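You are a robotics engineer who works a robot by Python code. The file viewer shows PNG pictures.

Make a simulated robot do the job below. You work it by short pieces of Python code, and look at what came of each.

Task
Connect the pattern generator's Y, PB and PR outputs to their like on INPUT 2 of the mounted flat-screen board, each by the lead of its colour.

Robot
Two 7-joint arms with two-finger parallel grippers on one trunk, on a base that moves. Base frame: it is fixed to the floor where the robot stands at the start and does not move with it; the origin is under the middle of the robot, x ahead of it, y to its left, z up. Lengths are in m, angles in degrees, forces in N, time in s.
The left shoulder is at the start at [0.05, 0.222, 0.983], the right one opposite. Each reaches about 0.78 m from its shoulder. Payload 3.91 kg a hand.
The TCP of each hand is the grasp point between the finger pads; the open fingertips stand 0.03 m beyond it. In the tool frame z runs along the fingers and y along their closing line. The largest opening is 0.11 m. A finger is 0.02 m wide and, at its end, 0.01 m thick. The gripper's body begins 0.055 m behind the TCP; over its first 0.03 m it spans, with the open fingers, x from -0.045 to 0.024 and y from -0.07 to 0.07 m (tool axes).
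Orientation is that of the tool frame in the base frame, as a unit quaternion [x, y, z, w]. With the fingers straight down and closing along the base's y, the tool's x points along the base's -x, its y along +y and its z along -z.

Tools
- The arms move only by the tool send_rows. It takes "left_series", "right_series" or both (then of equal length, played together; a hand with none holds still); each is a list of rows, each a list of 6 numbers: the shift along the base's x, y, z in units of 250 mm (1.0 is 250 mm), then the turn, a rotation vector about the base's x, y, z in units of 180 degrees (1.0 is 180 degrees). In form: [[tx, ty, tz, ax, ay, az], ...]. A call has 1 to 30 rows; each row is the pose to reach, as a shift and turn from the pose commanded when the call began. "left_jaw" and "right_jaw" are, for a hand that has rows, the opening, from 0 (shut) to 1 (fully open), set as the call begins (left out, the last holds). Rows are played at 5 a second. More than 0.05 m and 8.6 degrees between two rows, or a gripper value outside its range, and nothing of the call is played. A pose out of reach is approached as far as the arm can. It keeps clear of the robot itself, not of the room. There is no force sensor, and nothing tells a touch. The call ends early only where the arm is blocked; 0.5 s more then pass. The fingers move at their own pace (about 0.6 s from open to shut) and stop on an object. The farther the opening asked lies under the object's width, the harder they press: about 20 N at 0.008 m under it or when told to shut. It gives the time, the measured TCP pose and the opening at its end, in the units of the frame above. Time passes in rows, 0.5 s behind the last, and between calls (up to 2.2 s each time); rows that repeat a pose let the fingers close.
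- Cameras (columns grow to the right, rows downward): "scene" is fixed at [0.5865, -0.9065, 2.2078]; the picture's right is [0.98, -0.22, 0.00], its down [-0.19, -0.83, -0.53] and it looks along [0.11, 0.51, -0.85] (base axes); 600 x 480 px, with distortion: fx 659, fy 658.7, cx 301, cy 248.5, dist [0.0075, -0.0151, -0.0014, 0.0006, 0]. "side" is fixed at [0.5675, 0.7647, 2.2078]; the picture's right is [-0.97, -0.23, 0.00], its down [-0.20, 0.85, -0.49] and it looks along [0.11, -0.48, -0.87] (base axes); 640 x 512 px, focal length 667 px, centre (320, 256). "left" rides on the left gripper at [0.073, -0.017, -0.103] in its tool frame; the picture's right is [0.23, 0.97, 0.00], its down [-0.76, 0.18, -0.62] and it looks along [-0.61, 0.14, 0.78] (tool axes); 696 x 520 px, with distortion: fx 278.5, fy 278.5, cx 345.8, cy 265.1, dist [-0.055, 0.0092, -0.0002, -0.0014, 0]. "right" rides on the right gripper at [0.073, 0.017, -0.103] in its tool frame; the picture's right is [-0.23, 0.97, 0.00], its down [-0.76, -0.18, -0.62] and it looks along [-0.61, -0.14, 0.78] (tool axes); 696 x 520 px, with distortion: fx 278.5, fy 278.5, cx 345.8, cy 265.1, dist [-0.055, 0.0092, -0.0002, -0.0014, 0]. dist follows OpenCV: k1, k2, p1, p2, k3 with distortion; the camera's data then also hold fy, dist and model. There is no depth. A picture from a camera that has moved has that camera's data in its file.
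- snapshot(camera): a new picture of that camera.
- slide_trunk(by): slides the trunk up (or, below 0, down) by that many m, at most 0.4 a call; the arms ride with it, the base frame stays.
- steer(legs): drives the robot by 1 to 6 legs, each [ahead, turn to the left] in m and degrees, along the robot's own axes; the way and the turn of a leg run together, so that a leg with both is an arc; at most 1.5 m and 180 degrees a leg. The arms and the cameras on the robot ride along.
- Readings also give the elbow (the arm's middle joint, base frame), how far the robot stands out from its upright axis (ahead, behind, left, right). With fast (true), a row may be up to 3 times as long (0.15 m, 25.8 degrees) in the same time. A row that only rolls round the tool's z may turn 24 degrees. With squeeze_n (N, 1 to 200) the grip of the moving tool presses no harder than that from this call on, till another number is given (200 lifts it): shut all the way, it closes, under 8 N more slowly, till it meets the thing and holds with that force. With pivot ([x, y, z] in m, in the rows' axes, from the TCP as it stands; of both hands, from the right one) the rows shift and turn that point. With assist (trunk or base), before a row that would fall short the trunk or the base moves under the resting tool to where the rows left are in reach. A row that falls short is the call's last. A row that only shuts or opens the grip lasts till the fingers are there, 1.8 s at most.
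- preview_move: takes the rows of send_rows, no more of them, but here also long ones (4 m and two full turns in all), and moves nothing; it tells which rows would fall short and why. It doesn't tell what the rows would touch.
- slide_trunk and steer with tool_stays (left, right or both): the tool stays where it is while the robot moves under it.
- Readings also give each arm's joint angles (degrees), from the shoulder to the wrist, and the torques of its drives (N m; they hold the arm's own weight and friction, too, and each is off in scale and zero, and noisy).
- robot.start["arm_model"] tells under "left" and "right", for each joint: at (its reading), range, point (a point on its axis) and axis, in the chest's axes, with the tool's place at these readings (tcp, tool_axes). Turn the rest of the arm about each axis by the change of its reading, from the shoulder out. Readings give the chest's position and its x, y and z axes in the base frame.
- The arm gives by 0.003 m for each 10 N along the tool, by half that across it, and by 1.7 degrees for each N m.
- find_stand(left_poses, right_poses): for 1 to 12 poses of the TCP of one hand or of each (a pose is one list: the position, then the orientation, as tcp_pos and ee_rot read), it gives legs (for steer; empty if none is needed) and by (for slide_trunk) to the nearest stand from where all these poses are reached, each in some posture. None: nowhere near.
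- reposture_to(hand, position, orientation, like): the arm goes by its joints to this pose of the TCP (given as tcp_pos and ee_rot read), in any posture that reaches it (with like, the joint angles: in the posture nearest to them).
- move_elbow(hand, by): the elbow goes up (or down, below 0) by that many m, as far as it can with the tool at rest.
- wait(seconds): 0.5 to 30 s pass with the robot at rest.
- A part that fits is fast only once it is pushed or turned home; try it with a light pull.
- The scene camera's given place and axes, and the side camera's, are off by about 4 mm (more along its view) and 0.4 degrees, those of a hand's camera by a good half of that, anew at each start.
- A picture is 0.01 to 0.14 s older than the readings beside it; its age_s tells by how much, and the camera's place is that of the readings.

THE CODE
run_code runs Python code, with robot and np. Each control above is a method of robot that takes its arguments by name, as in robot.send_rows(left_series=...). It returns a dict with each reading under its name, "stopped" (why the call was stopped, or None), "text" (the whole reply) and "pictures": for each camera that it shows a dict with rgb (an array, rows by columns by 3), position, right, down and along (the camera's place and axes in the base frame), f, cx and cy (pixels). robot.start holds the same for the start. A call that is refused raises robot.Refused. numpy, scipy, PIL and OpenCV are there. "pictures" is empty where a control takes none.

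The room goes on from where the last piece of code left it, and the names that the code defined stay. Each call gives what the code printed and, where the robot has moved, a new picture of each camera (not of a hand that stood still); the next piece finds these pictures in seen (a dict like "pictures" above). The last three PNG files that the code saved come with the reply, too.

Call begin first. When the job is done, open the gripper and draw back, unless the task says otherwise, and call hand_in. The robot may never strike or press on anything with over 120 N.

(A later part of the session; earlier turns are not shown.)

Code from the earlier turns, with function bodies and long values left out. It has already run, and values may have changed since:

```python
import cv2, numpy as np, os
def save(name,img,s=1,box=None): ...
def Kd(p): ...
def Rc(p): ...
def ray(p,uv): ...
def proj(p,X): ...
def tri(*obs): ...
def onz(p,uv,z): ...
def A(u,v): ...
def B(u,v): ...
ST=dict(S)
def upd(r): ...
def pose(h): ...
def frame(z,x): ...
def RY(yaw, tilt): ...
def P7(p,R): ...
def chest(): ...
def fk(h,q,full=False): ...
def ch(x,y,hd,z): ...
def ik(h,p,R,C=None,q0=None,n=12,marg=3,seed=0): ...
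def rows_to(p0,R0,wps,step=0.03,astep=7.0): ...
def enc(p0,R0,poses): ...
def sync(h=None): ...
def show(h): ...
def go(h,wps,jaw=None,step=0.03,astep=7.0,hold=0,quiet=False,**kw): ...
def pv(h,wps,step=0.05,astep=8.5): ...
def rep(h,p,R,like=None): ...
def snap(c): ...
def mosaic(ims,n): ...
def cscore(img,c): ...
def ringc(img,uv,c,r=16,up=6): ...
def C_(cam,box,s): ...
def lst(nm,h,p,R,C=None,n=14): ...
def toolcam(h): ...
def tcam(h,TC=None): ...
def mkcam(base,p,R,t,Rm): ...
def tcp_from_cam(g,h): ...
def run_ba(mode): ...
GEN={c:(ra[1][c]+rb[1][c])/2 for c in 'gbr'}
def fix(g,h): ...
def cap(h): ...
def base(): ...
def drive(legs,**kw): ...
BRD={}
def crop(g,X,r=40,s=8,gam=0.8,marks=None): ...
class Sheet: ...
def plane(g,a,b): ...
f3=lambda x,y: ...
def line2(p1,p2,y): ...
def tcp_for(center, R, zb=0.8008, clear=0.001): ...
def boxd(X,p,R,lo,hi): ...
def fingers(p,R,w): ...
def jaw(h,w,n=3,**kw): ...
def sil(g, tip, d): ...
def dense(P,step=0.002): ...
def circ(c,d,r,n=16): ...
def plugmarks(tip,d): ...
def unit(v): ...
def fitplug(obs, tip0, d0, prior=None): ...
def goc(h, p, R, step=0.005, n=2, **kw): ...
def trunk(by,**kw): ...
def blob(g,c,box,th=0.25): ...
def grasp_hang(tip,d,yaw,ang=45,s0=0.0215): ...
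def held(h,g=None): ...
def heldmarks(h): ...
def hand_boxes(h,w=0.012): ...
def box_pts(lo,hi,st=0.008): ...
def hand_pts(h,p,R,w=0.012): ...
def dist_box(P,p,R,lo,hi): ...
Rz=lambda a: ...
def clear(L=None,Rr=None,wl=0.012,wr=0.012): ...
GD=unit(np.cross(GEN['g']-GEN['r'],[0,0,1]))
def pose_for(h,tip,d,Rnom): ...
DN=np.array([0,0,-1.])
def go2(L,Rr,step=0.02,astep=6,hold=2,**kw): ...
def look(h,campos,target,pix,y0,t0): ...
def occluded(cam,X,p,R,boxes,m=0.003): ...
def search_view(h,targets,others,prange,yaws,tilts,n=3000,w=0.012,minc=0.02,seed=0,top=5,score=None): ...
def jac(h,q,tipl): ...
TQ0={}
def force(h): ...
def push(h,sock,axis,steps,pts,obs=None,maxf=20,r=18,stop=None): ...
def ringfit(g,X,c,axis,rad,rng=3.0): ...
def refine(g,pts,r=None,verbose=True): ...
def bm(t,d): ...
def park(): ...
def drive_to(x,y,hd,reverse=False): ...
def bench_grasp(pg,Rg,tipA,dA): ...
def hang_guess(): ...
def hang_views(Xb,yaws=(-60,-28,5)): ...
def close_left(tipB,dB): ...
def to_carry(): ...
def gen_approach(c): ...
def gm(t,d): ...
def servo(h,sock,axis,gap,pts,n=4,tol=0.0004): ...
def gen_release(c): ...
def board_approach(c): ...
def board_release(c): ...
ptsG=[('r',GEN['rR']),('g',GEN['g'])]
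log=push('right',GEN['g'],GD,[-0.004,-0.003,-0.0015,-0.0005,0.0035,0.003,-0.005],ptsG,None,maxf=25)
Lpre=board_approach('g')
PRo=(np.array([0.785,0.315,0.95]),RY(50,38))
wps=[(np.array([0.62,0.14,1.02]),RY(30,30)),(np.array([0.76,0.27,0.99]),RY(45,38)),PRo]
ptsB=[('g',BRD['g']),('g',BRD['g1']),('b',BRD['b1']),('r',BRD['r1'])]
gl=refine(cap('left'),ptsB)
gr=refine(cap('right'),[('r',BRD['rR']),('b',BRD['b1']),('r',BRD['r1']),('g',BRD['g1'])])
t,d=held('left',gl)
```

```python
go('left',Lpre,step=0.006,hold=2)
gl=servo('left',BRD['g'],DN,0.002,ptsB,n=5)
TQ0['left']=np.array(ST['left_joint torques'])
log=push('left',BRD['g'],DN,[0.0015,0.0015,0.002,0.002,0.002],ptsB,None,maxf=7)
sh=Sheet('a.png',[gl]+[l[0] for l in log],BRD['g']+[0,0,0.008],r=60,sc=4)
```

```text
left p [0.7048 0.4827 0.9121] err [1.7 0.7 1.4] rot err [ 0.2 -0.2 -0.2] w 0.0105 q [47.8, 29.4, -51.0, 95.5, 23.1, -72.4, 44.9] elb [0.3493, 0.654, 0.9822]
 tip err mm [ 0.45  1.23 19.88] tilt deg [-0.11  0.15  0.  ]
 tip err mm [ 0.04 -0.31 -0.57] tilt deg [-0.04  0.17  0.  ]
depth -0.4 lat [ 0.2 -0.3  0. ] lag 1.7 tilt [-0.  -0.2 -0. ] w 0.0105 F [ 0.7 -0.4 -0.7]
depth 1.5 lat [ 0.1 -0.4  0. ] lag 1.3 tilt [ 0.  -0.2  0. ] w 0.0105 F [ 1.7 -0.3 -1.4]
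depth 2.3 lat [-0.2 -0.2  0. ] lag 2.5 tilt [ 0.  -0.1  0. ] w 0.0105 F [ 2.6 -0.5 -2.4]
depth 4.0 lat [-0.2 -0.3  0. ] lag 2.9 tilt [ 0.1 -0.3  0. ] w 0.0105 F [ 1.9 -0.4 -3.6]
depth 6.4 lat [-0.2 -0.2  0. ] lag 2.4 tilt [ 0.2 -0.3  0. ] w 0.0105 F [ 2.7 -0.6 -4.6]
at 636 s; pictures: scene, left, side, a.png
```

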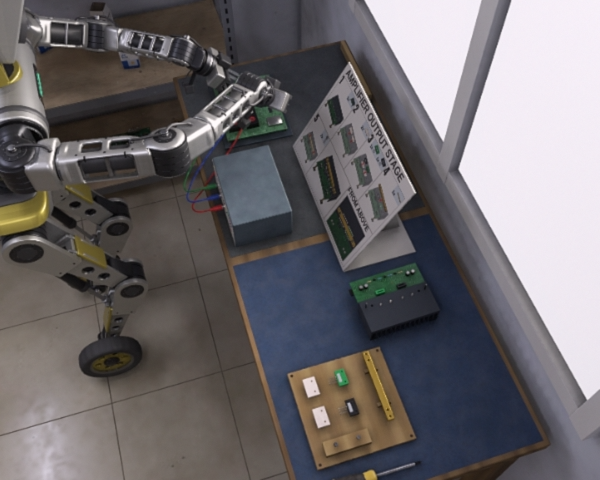

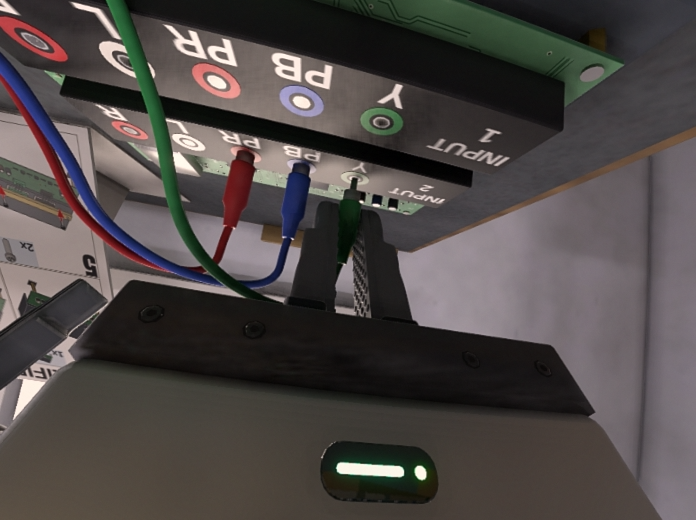

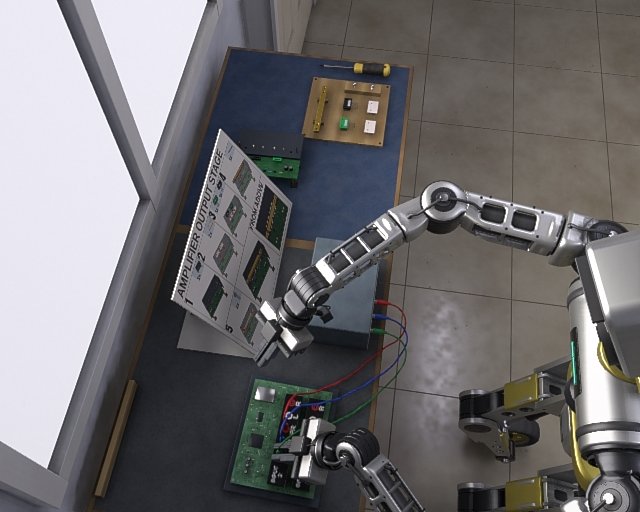

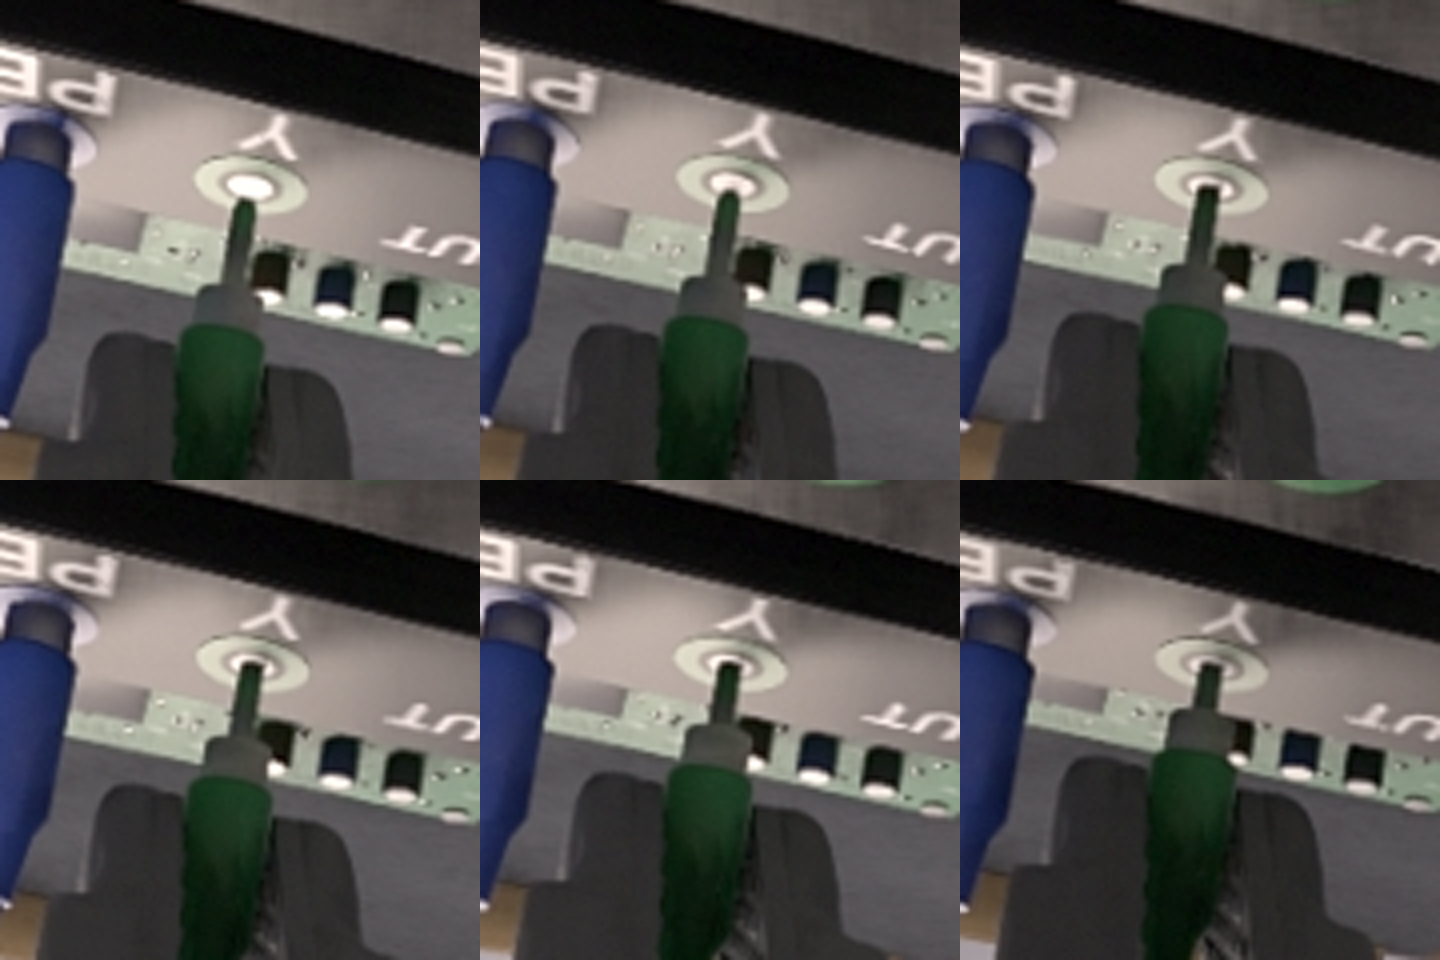

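```python
log=push('left',BRD['g'],DN,[0.002]*9,ptsB,None,maxf=15)
sh=Sheet('a.png',[l[0] for l in log][-6:],BRD['g']+[0,0,0.012],r=60,sc=4)
```

```text
depth 7.6 lat [-0.2 -0.2  0. ] lag 3.2 tilt [-0.  -0.2 -0. ] w 0.0105 F [ 2.1  0.2 -4.3]
depth 8.2 lat [-0.1 -0.3  0. ] lag 4.6 tilt [-0.  -0.4 -0. ] w 0.0105 F [ 2.7  0.4 -5.6]
depth 8.9 lat [-0.2 -0.2  0. ] lag 5.8 tilt [ 0.  -0.7  0. ] w 0.0105 F [ 5.4  0.1 -9.2]
depth 9.6 lat [-0.1 -0.3  0. ] lag 7.1 tilt [ 0.  -0.6  0. ] w 0.0105 F [  6.4  -0.  -10.2]
depth 10.2 lat [-0.1 -0.3  0. ] lag 8.6 tilt [ 0.  -0.6  0. ] w 0.0105 F [  7.4  -0.4 -11.8]
depth 13.0 lat [-0.1 -0.2  0. ] lag 7.7 tilt [-0.  -0.7 -0. ] w 0.0105 F [  5.7  -0.1 -10.3]
depth 14.3 lat [-0.1 -0.3  0. ] lag 8.4 tilt [-0.  -0.7 -0. ] w 0.0105 F [  5.8   0.  -11.6]
depth 14.3 lat [-0.1 -0.2  0. ] lag 10.3 tilt [-0.  -0.9 -0. ] w 0.0105 F [  6.3  -0.3 -14.9]
depth 14.2 lat [-0.1 -0.2  0. ] lag 12.3 tilt [ 0.1 -1.1  0. ] w 0.0106 F [ 10.8  -0.8 -19.1]
at 640 s; pictures: scene, left, side, a.png
```

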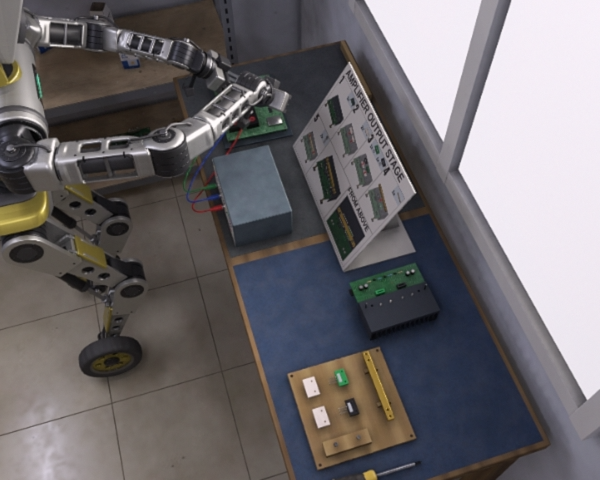

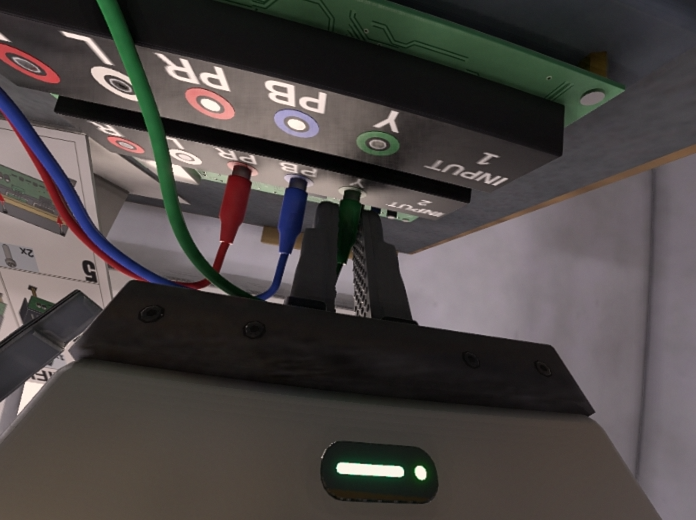

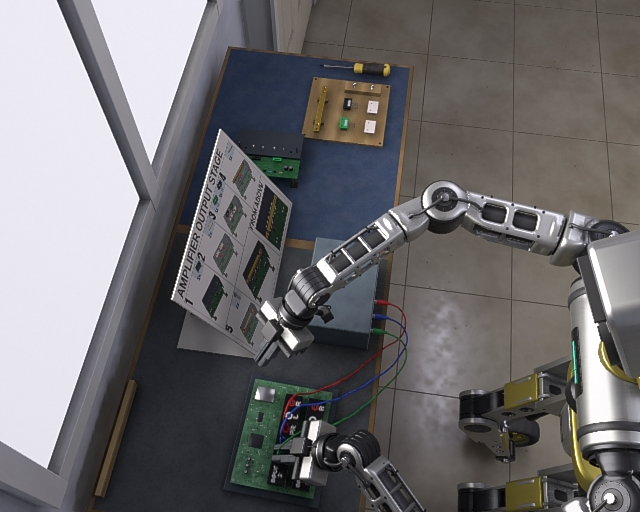

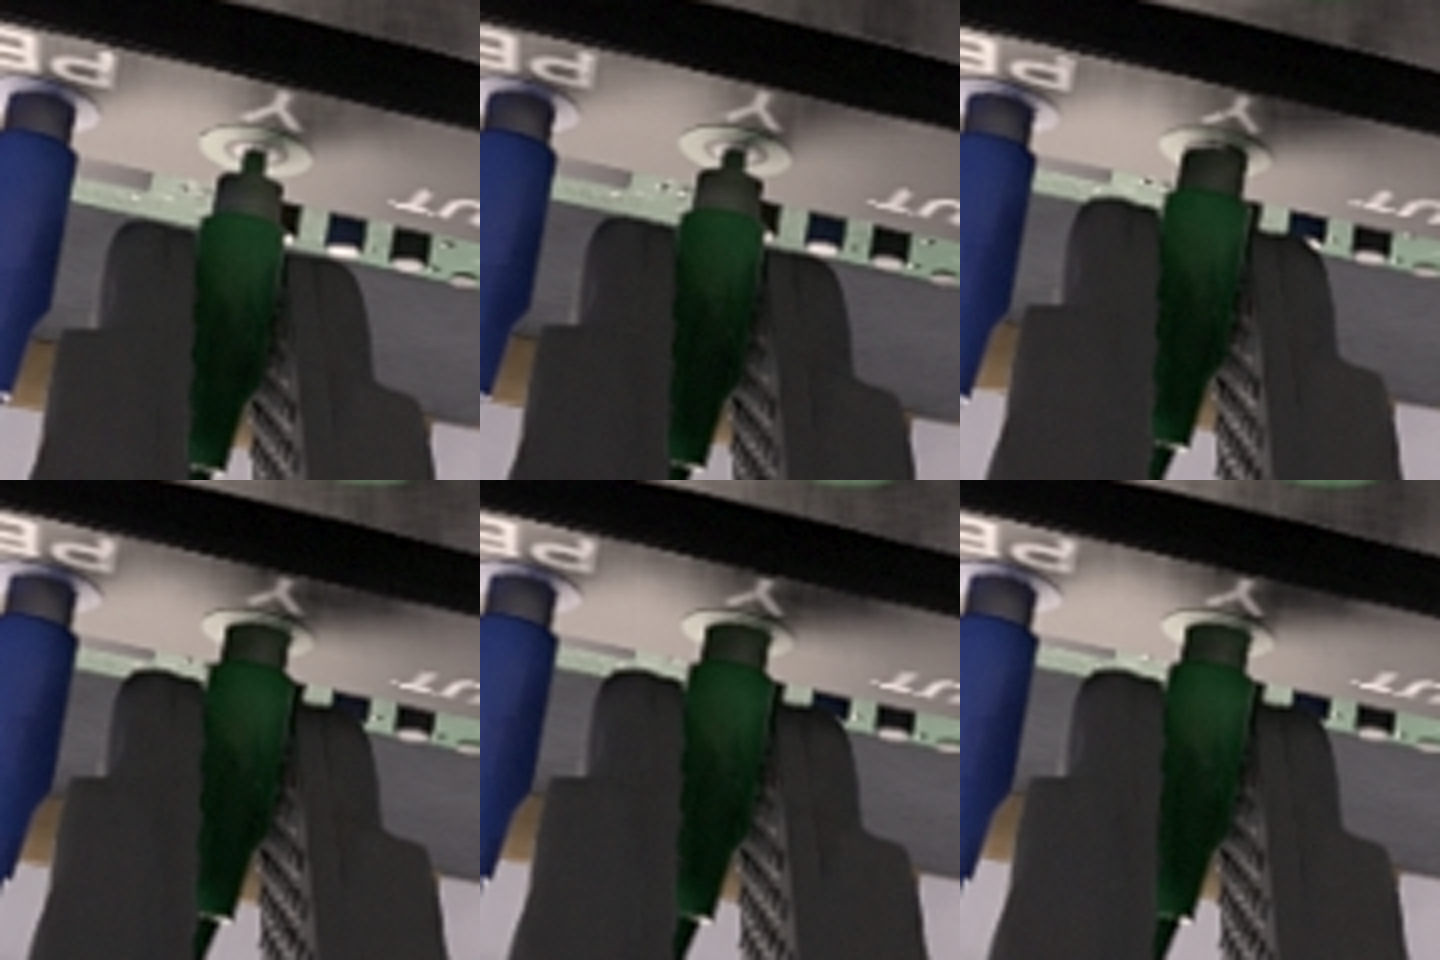

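```python
log=push('left',BRD['g'],DN,[-0.006,-0.004,-0.003,-0.001,0.005,0.003,-0.005],ptsB,None,maxf=25)
sh=board_release('g')
go('right',[([0.76,0.27,1.0],RY(45,38)),([0.60,0.12,1.05],RY(25,30))],quiet=True)
```

```text
depth 14.3 lat [ 0.  -0.2  0. ] lag 6.4 tilt [ 0.  -0.8  0. ] w 0.0105 F [ 5.1  0.2 -9.4]
depth 14.4 lat [ 0.  -0.2  0. ] lag 2.4 tilt [-0.  -0.5 -0. ] w 0.0105 F [ 2.5  0.6 -4.2]
depth 14.3 lat [ 0.  -0.3  0. ] lag -0.5 tilt [-0.1 -0.1 -0. ] w 0.0105 F [1.  1.6 0.6]
depth 14.3 lat [-0.  -0.2  0. ] lag -1.4 tilt [-0.1  0.2  0. ] w 0.0105 F [-0.3  1.2  5. ]
depth 14.3 lat [ 0.  -0.2  0. ] lag 3.6 tilt [-0.1 -0.1 -0. ] w 0.0105 F [ 3.3  1.9 -0.4]
depth 14.2 lat [ 0.  -0.2  0. ] lag 6.6 tilt [-0.1 -0.4 -0. ] w 0.0105 F [ 4.9  1.6 -4.6]
depth 14.2 lat [ 0.1 -0.2  0. ] lag 1.6 tilt [-0.2 -0.  -0. ] w 0.0105 F [3.2 1.8 1.4]
w 0.0166
left p [0.6347 0.4937 0.9062] err [2.  0.8 1.4] rot err [-0.2 -0.1 -0. ] w 0.0166 q [40.4, 38.9, -50.9, 112.6, 21.5, -76.5, 51.8] elb [0.3023, 0.6923, 0.9747]
at 653 s; pictures: scene, right, left, side, a.png
```

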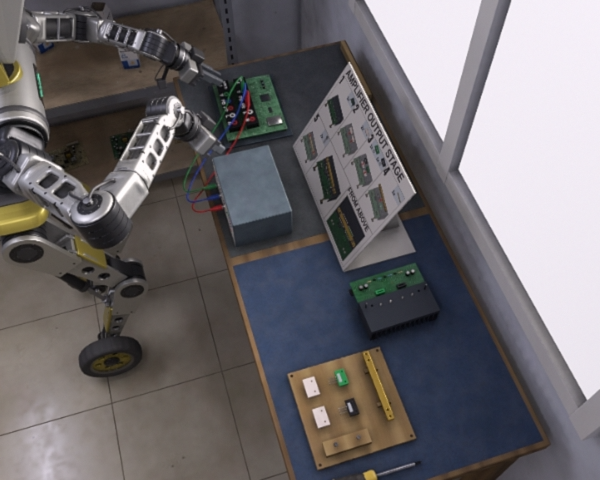

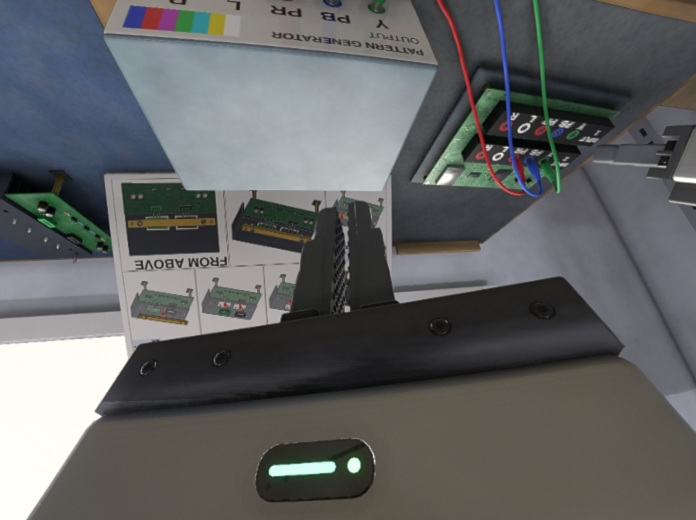

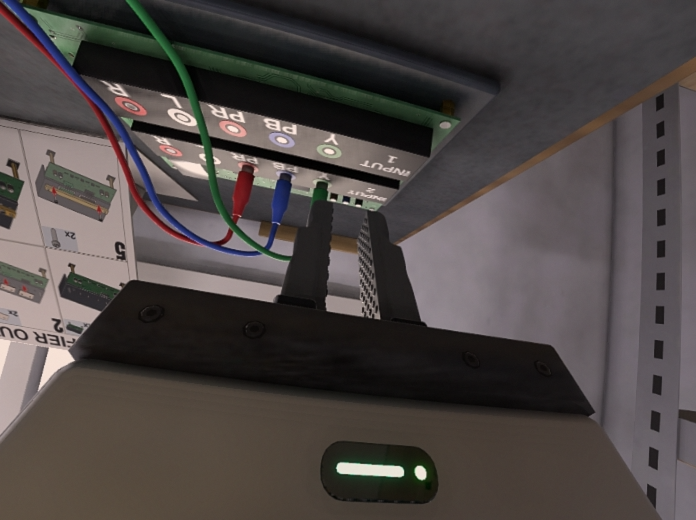

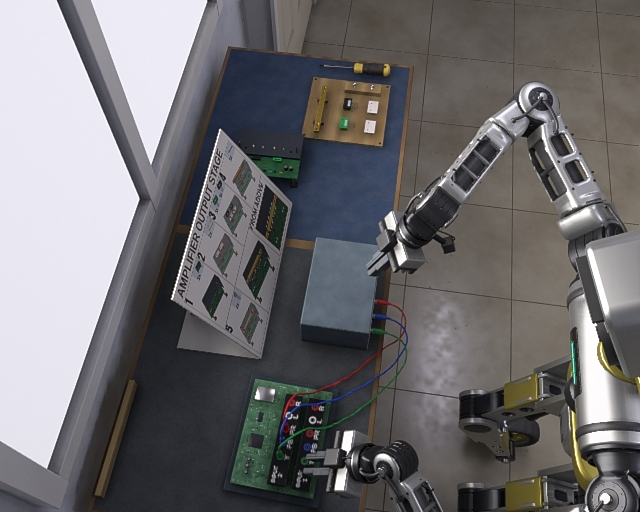

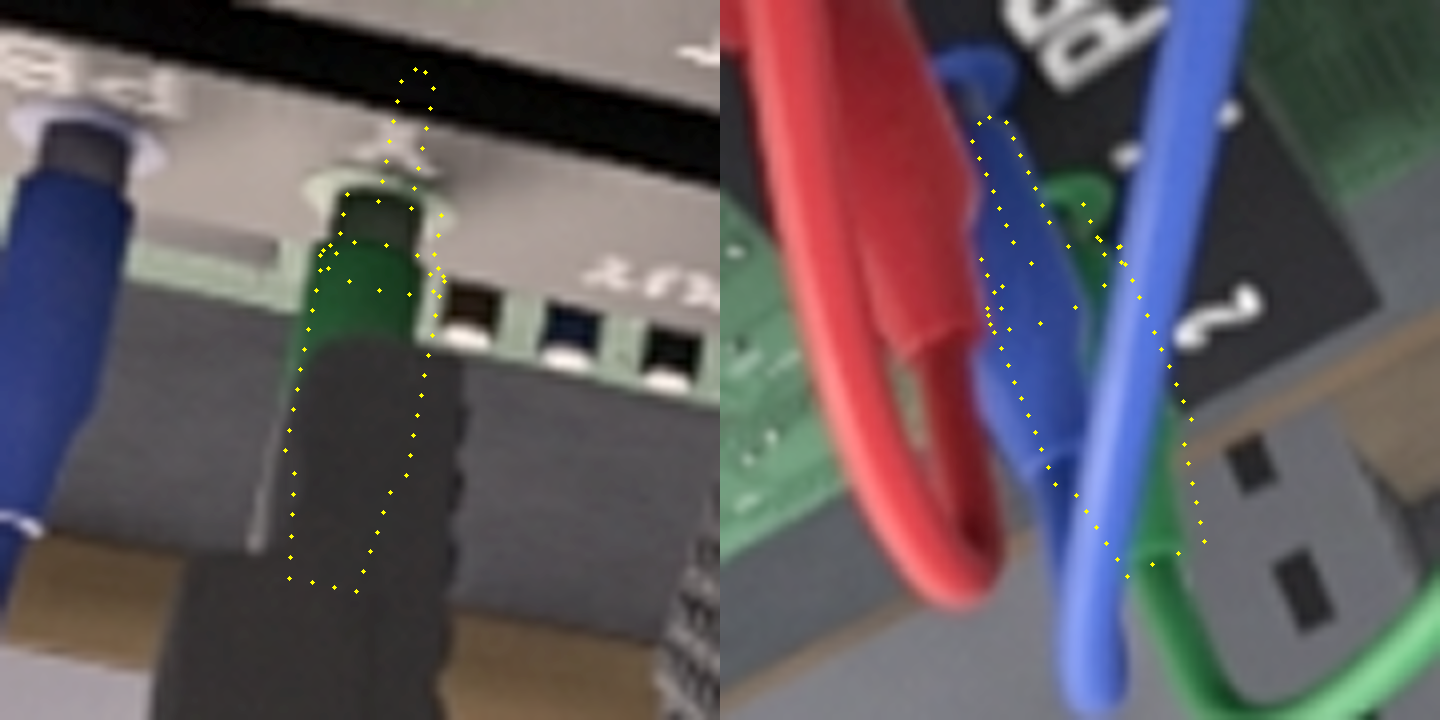

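```python
r=go('left',([0.59,0.53,0.99],RY(2,45)))
print(r if not isinstance(r,dict) else r.get('text'))
import inspect
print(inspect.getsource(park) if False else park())
```

```text
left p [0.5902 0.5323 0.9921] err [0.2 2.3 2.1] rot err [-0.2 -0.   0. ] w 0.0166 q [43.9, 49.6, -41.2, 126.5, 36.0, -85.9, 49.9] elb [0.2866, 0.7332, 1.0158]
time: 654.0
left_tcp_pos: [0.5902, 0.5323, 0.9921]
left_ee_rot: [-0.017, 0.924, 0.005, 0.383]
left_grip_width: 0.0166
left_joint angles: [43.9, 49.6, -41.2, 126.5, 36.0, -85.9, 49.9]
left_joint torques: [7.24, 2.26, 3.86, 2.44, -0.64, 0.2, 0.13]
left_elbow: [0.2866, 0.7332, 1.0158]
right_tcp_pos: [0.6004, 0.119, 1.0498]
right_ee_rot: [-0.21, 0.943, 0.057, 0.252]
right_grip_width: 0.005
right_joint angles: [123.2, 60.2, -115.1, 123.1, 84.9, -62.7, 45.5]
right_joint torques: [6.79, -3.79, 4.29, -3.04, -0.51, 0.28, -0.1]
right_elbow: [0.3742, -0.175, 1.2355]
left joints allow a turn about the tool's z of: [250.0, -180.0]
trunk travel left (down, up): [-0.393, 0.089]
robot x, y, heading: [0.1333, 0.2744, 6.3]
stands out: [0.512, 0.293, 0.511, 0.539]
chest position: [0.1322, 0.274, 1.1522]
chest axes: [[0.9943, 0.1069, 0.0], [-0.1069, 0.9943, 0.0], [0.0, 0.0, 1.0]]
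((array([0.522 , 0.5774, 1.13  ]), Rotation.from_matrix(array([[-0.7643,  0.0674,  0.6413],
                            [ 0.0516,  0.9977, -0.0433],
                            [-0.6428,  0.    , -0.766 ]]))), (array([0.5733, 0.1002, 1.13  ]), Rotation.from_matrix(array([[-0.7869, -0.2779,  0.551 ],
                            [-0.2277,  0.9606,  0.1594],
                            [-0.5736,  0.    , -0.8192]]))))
at 654 s; pictures: scene, left, side
```

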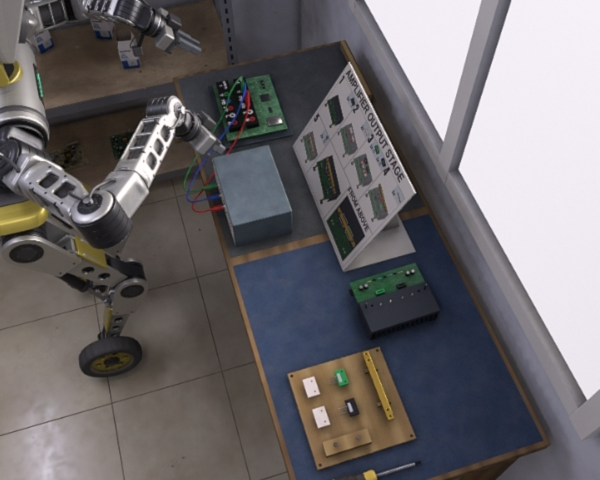

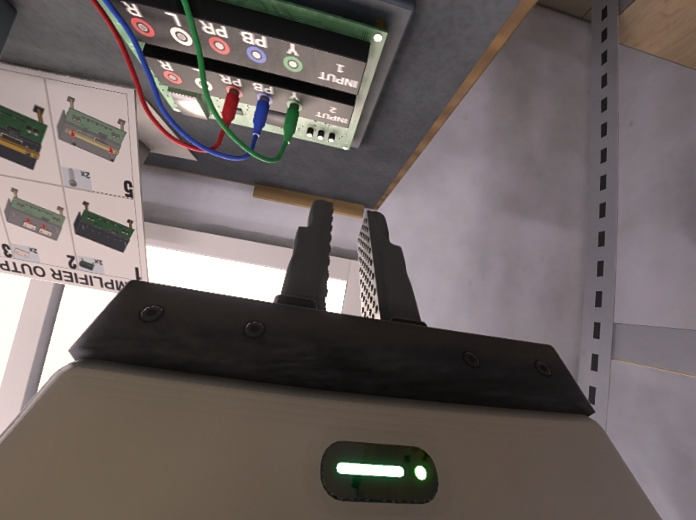

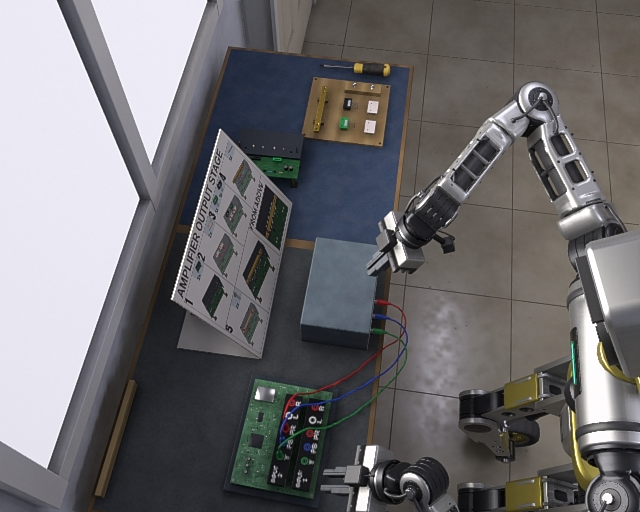

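```python
r=go('right',([0.53,0.10,1.0],RY(20,20)),jaw=1.0)
s=robot.snapshot(camera='right')
from PIL import Image
im=Image.fromarray(s['pictures']['right']['rgb'])
im.resize((1392,1040),Image.LANCZOS).save('last_right.png')
s=robot.snapshot(camera='left')
im=Image.fromarray(s['pictures']['left']['rgb'])
im.crop((100,0,420,200)).resize((1280,800),Image.LANCZOS).save('last_left.png')
```

```text
right p [0.5312 0.0981 0.9978] err [ 1.2 -1.9 -2.2] rot err [-0.  -0.   0.1] w 0.11 q [123.0, 64.4, -120.2, 134.2, 83.3, -68.7, 55.8] elb [0.3602, -0.185, 1.2212]
at 655 s; pictures: scene, right, side, last_right.png, last_left.png
```

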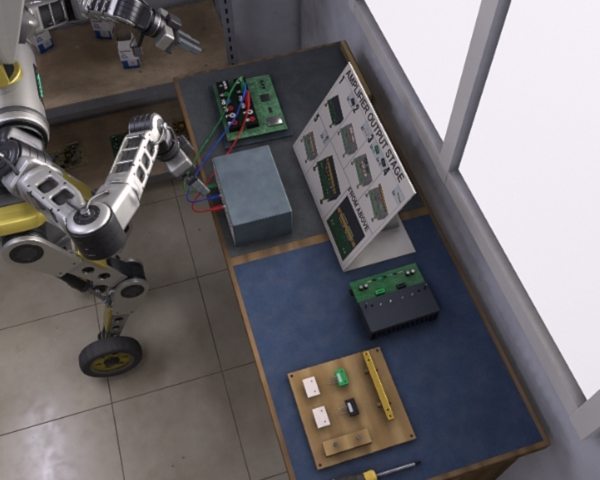

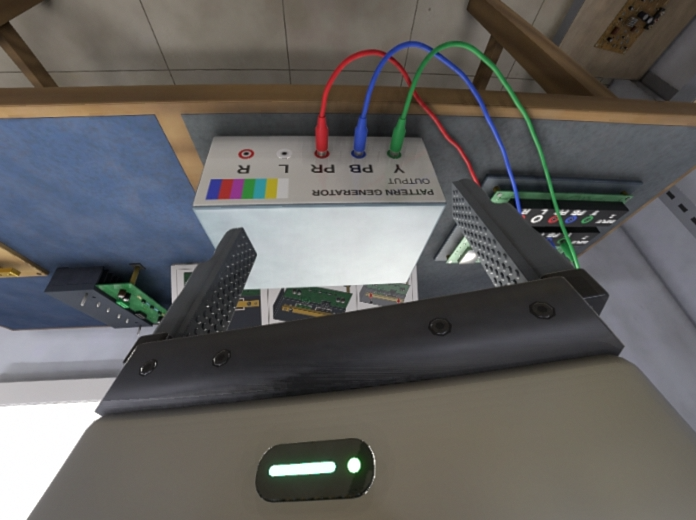

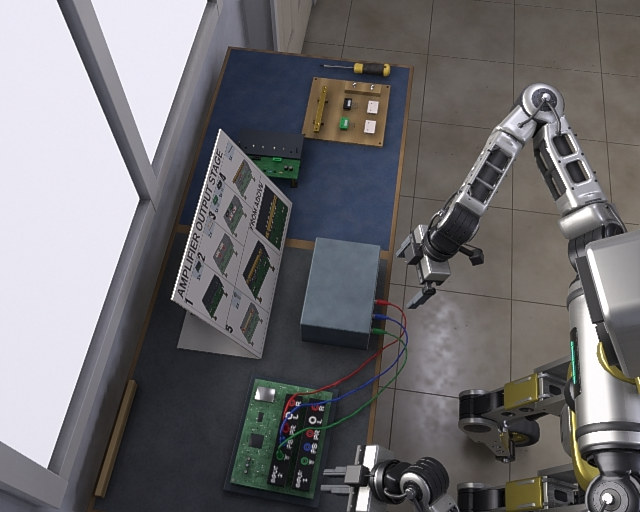

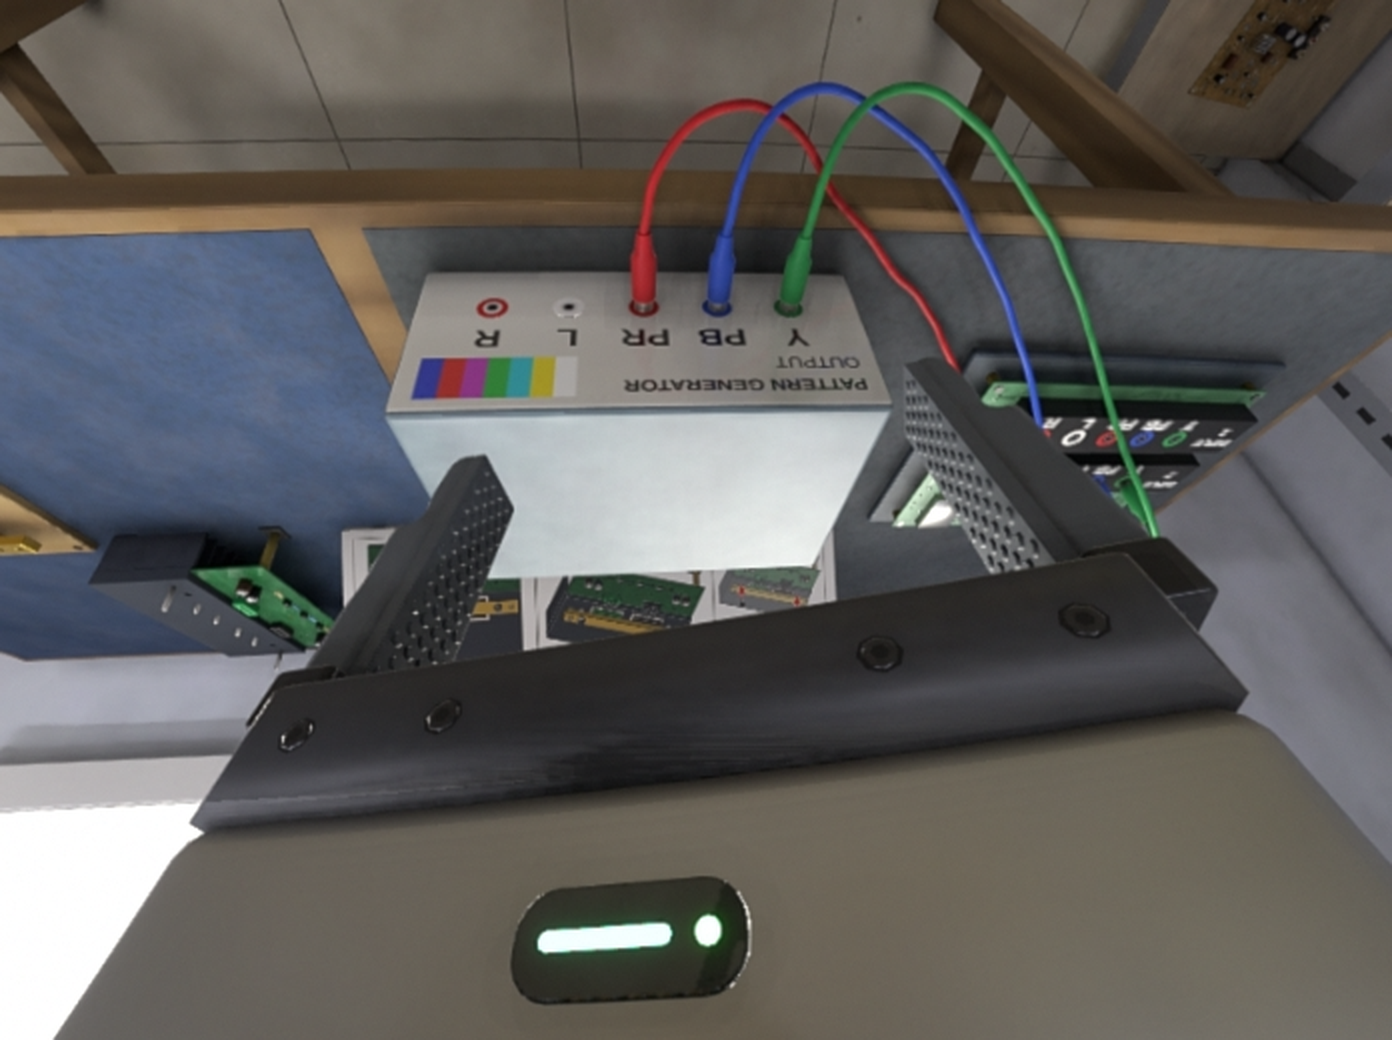

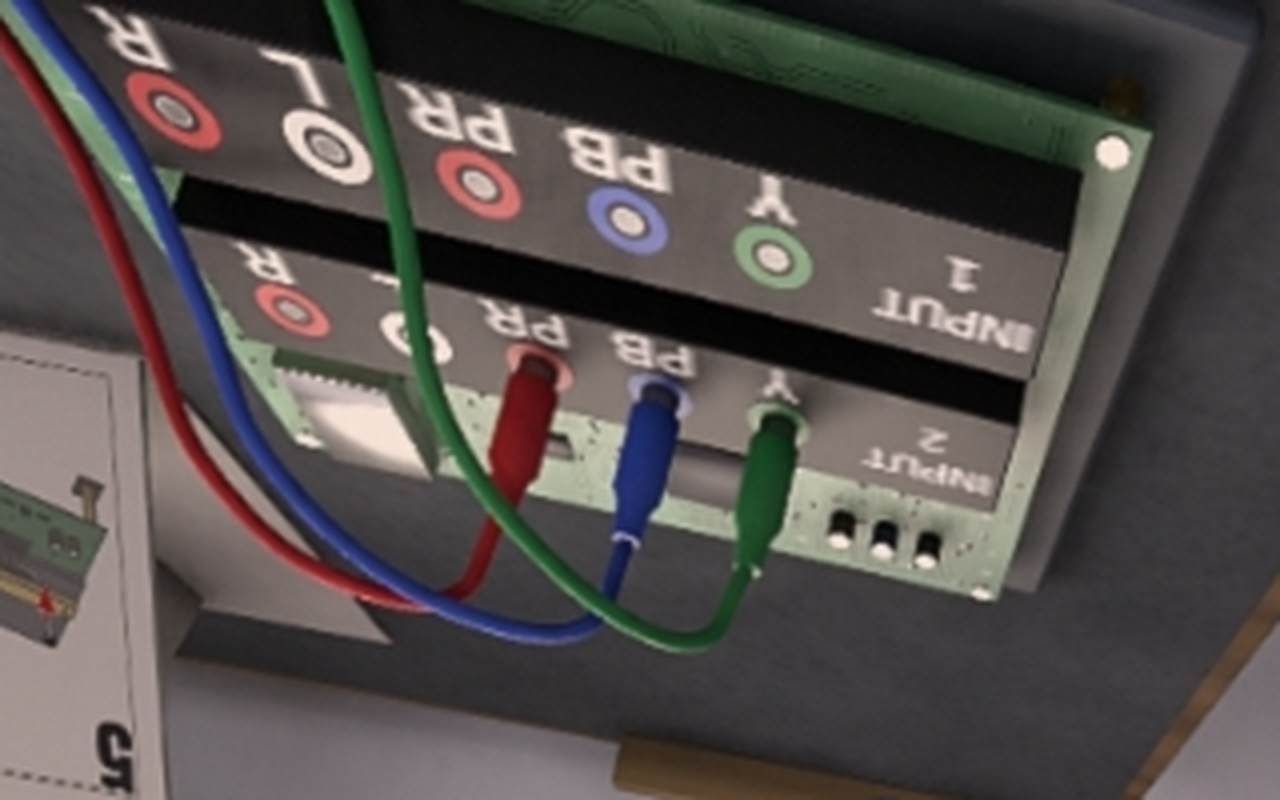

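```python
L,Rr=park()
go2(L,Rr,step=0.03,left_jaw=1.0,right_jaw=1.0)
r=robot.wait(seconds=4)
print(r['text'])
for c in ('side','scene'):
    s=robot.snapshot(camera=c)
    im=Image.fromarray(s['pictures'][c]['rgb'])
    box=(200,220,440,512) if c=='side' else (160,50,340,260)
    im=im.crop(box); im.resize((im.width*4,im.height*4),Image.LANCZOS).save('final_%s.png'%c)
```

```text
left p [0.5256 0.581  1.1316] err [1.5 3.4 1.6] rot err [-0.1 -0.   0. ] w 0.11 q [60.0, 60.4, -24.2, 129.1, 71.9, -101.4, 40.8] elb [0.2714, 0.7685, 1.0928]
right p [0.5751 0.1006 1.1293] err [-0.3  0.2 -0.7] rot err [-0.   0.1  0. ] w 0.11 q [134.3, 64.0, -109.8, 127.3, 89.5, -73.5, 53.9] elb [0.3436, -0.1879, 1.252]
time: 660.9
left_tcp_pos: [0.5258, 0.5808, 1.1313]
left_ee_rot: [0.031, 0.939, -0.012, 0.342]
left_grip_width: 0.11
left_joint angles: [60.0, 60.4, -24.2, 129.1, 71.8, -101.4, 40.8]
left_joint torques: [6.08, 2.74, 3.45, -0.76, -0.47, 0.28, 0.07]
left_elbow: [0.2714, 0.7685, 1.0928]
right_tcp_pos: [0.5749, 0.1002, 1.1291]
right_ee_rot: [-0.134, 0.944, 0.042, 0.297]
right_grip_width: 0.11
right_joint angles: [134.3, 64.1, -109.8, 127.4, 89.5, -73.5, 53.8]
right_joint torques: [5.7, -4.68, 3.7, -4.19, -0.69, 0.26, -0.11]
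right_elbow: [0.3443, -0.1864, 1.2502]
trunk travel left (down, up): [-0.393, 0.089]
robot x, y, heading: [0.1333, 0.2744, 6.3]
stands out: [0.46, 0.293, 0.551, 0.547]
chest position: [0.1332, 0.2745, 1.1522]
chest axes: [[0.9943, 0.1069, 0.0], [-0.1069, 0.9943, 0.0], [0.0, 0.0, 1.0]]
at 661 s; pictures: scene, right, left, side, final_side.png, final_scene.png
```

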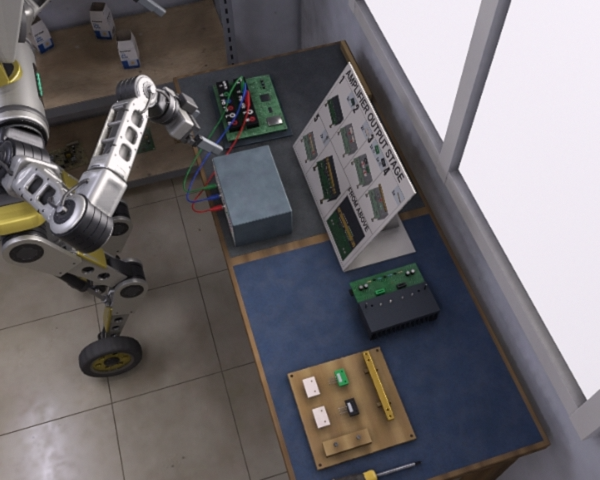

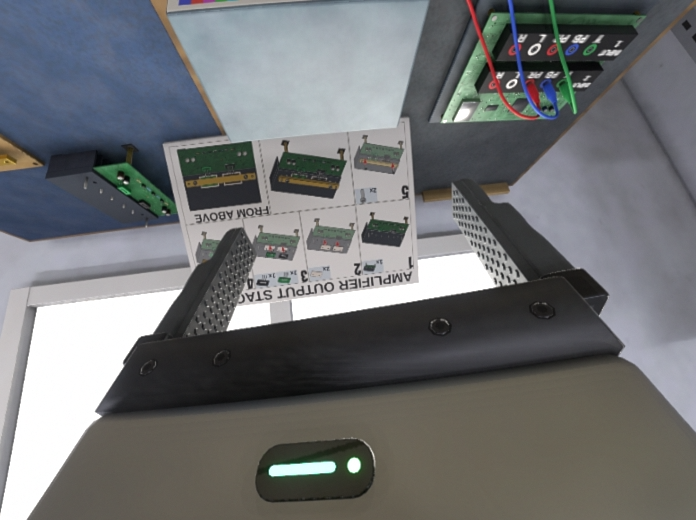

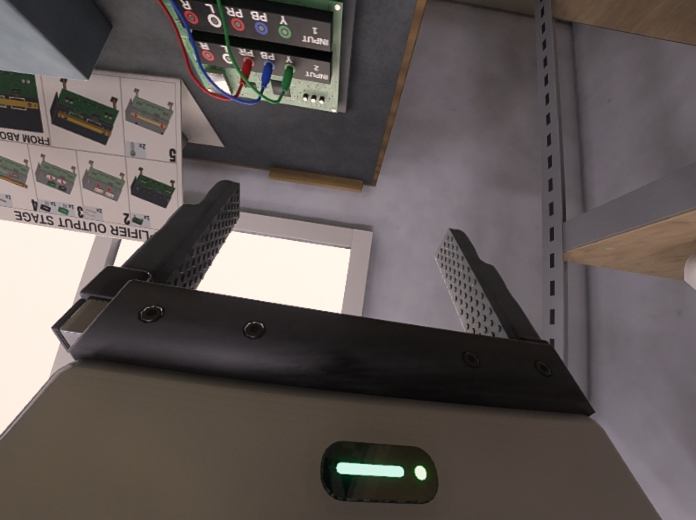

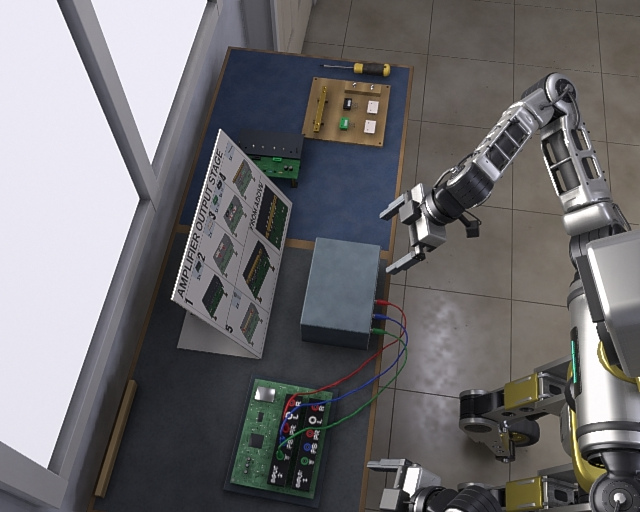

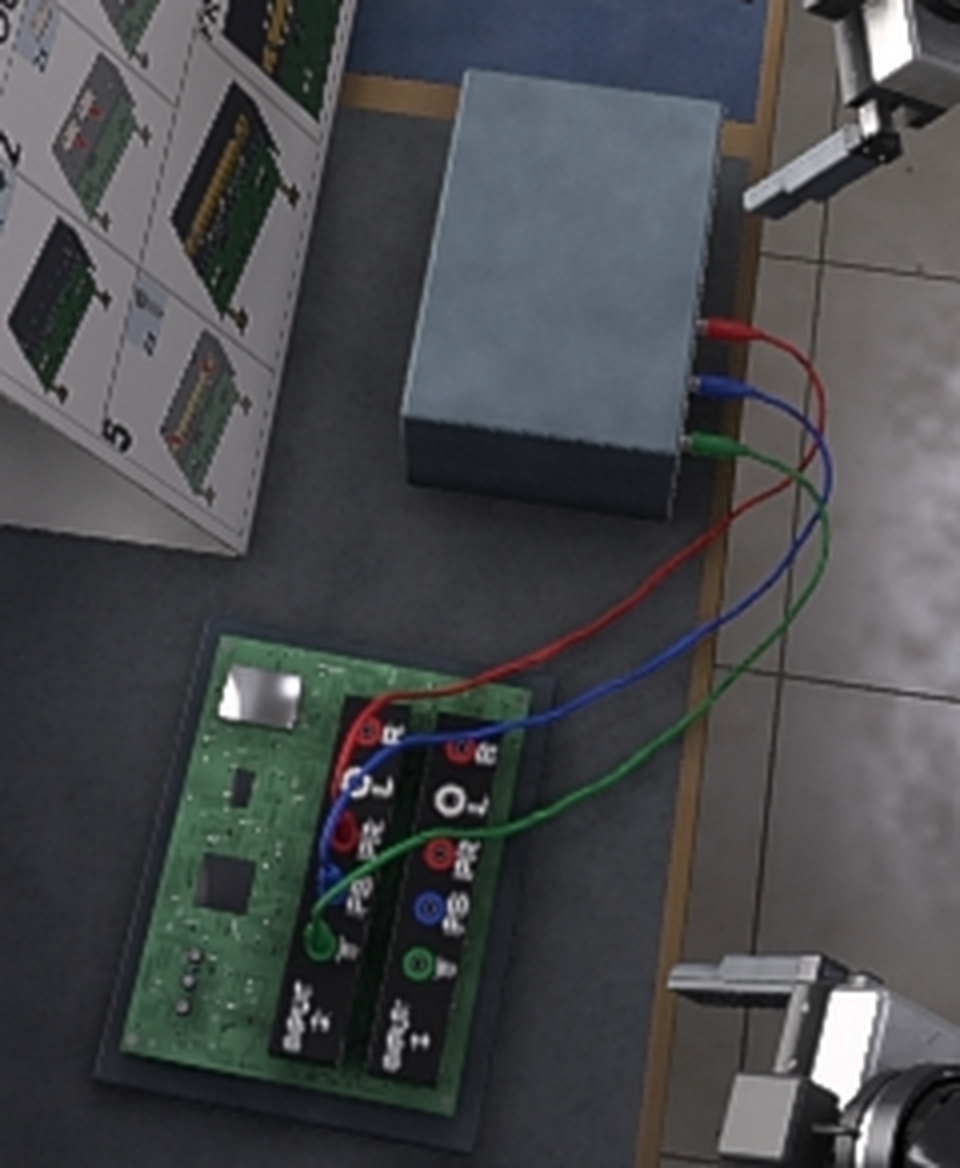

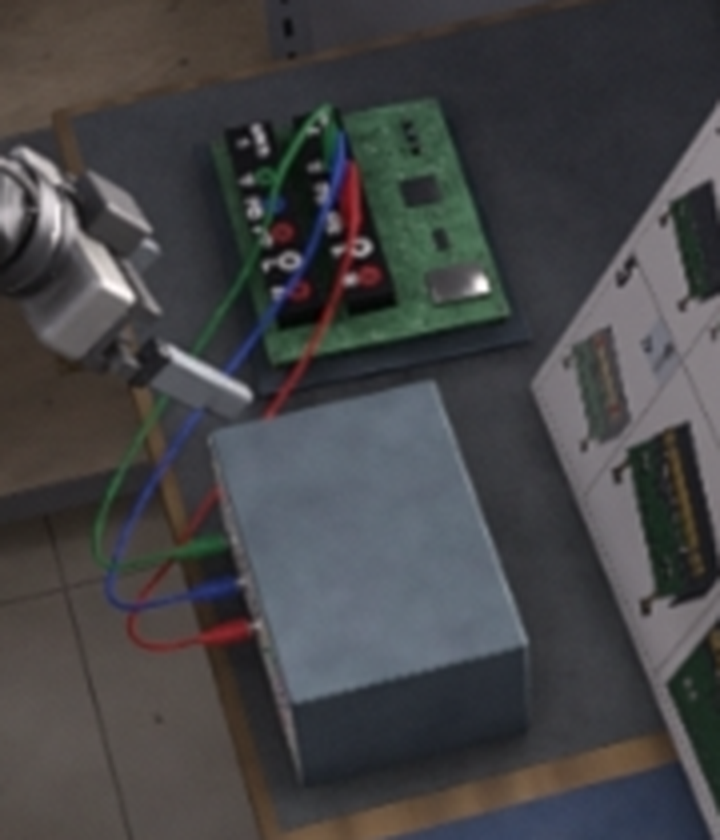

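Request:
hand_in()

```text
Handed in.
```

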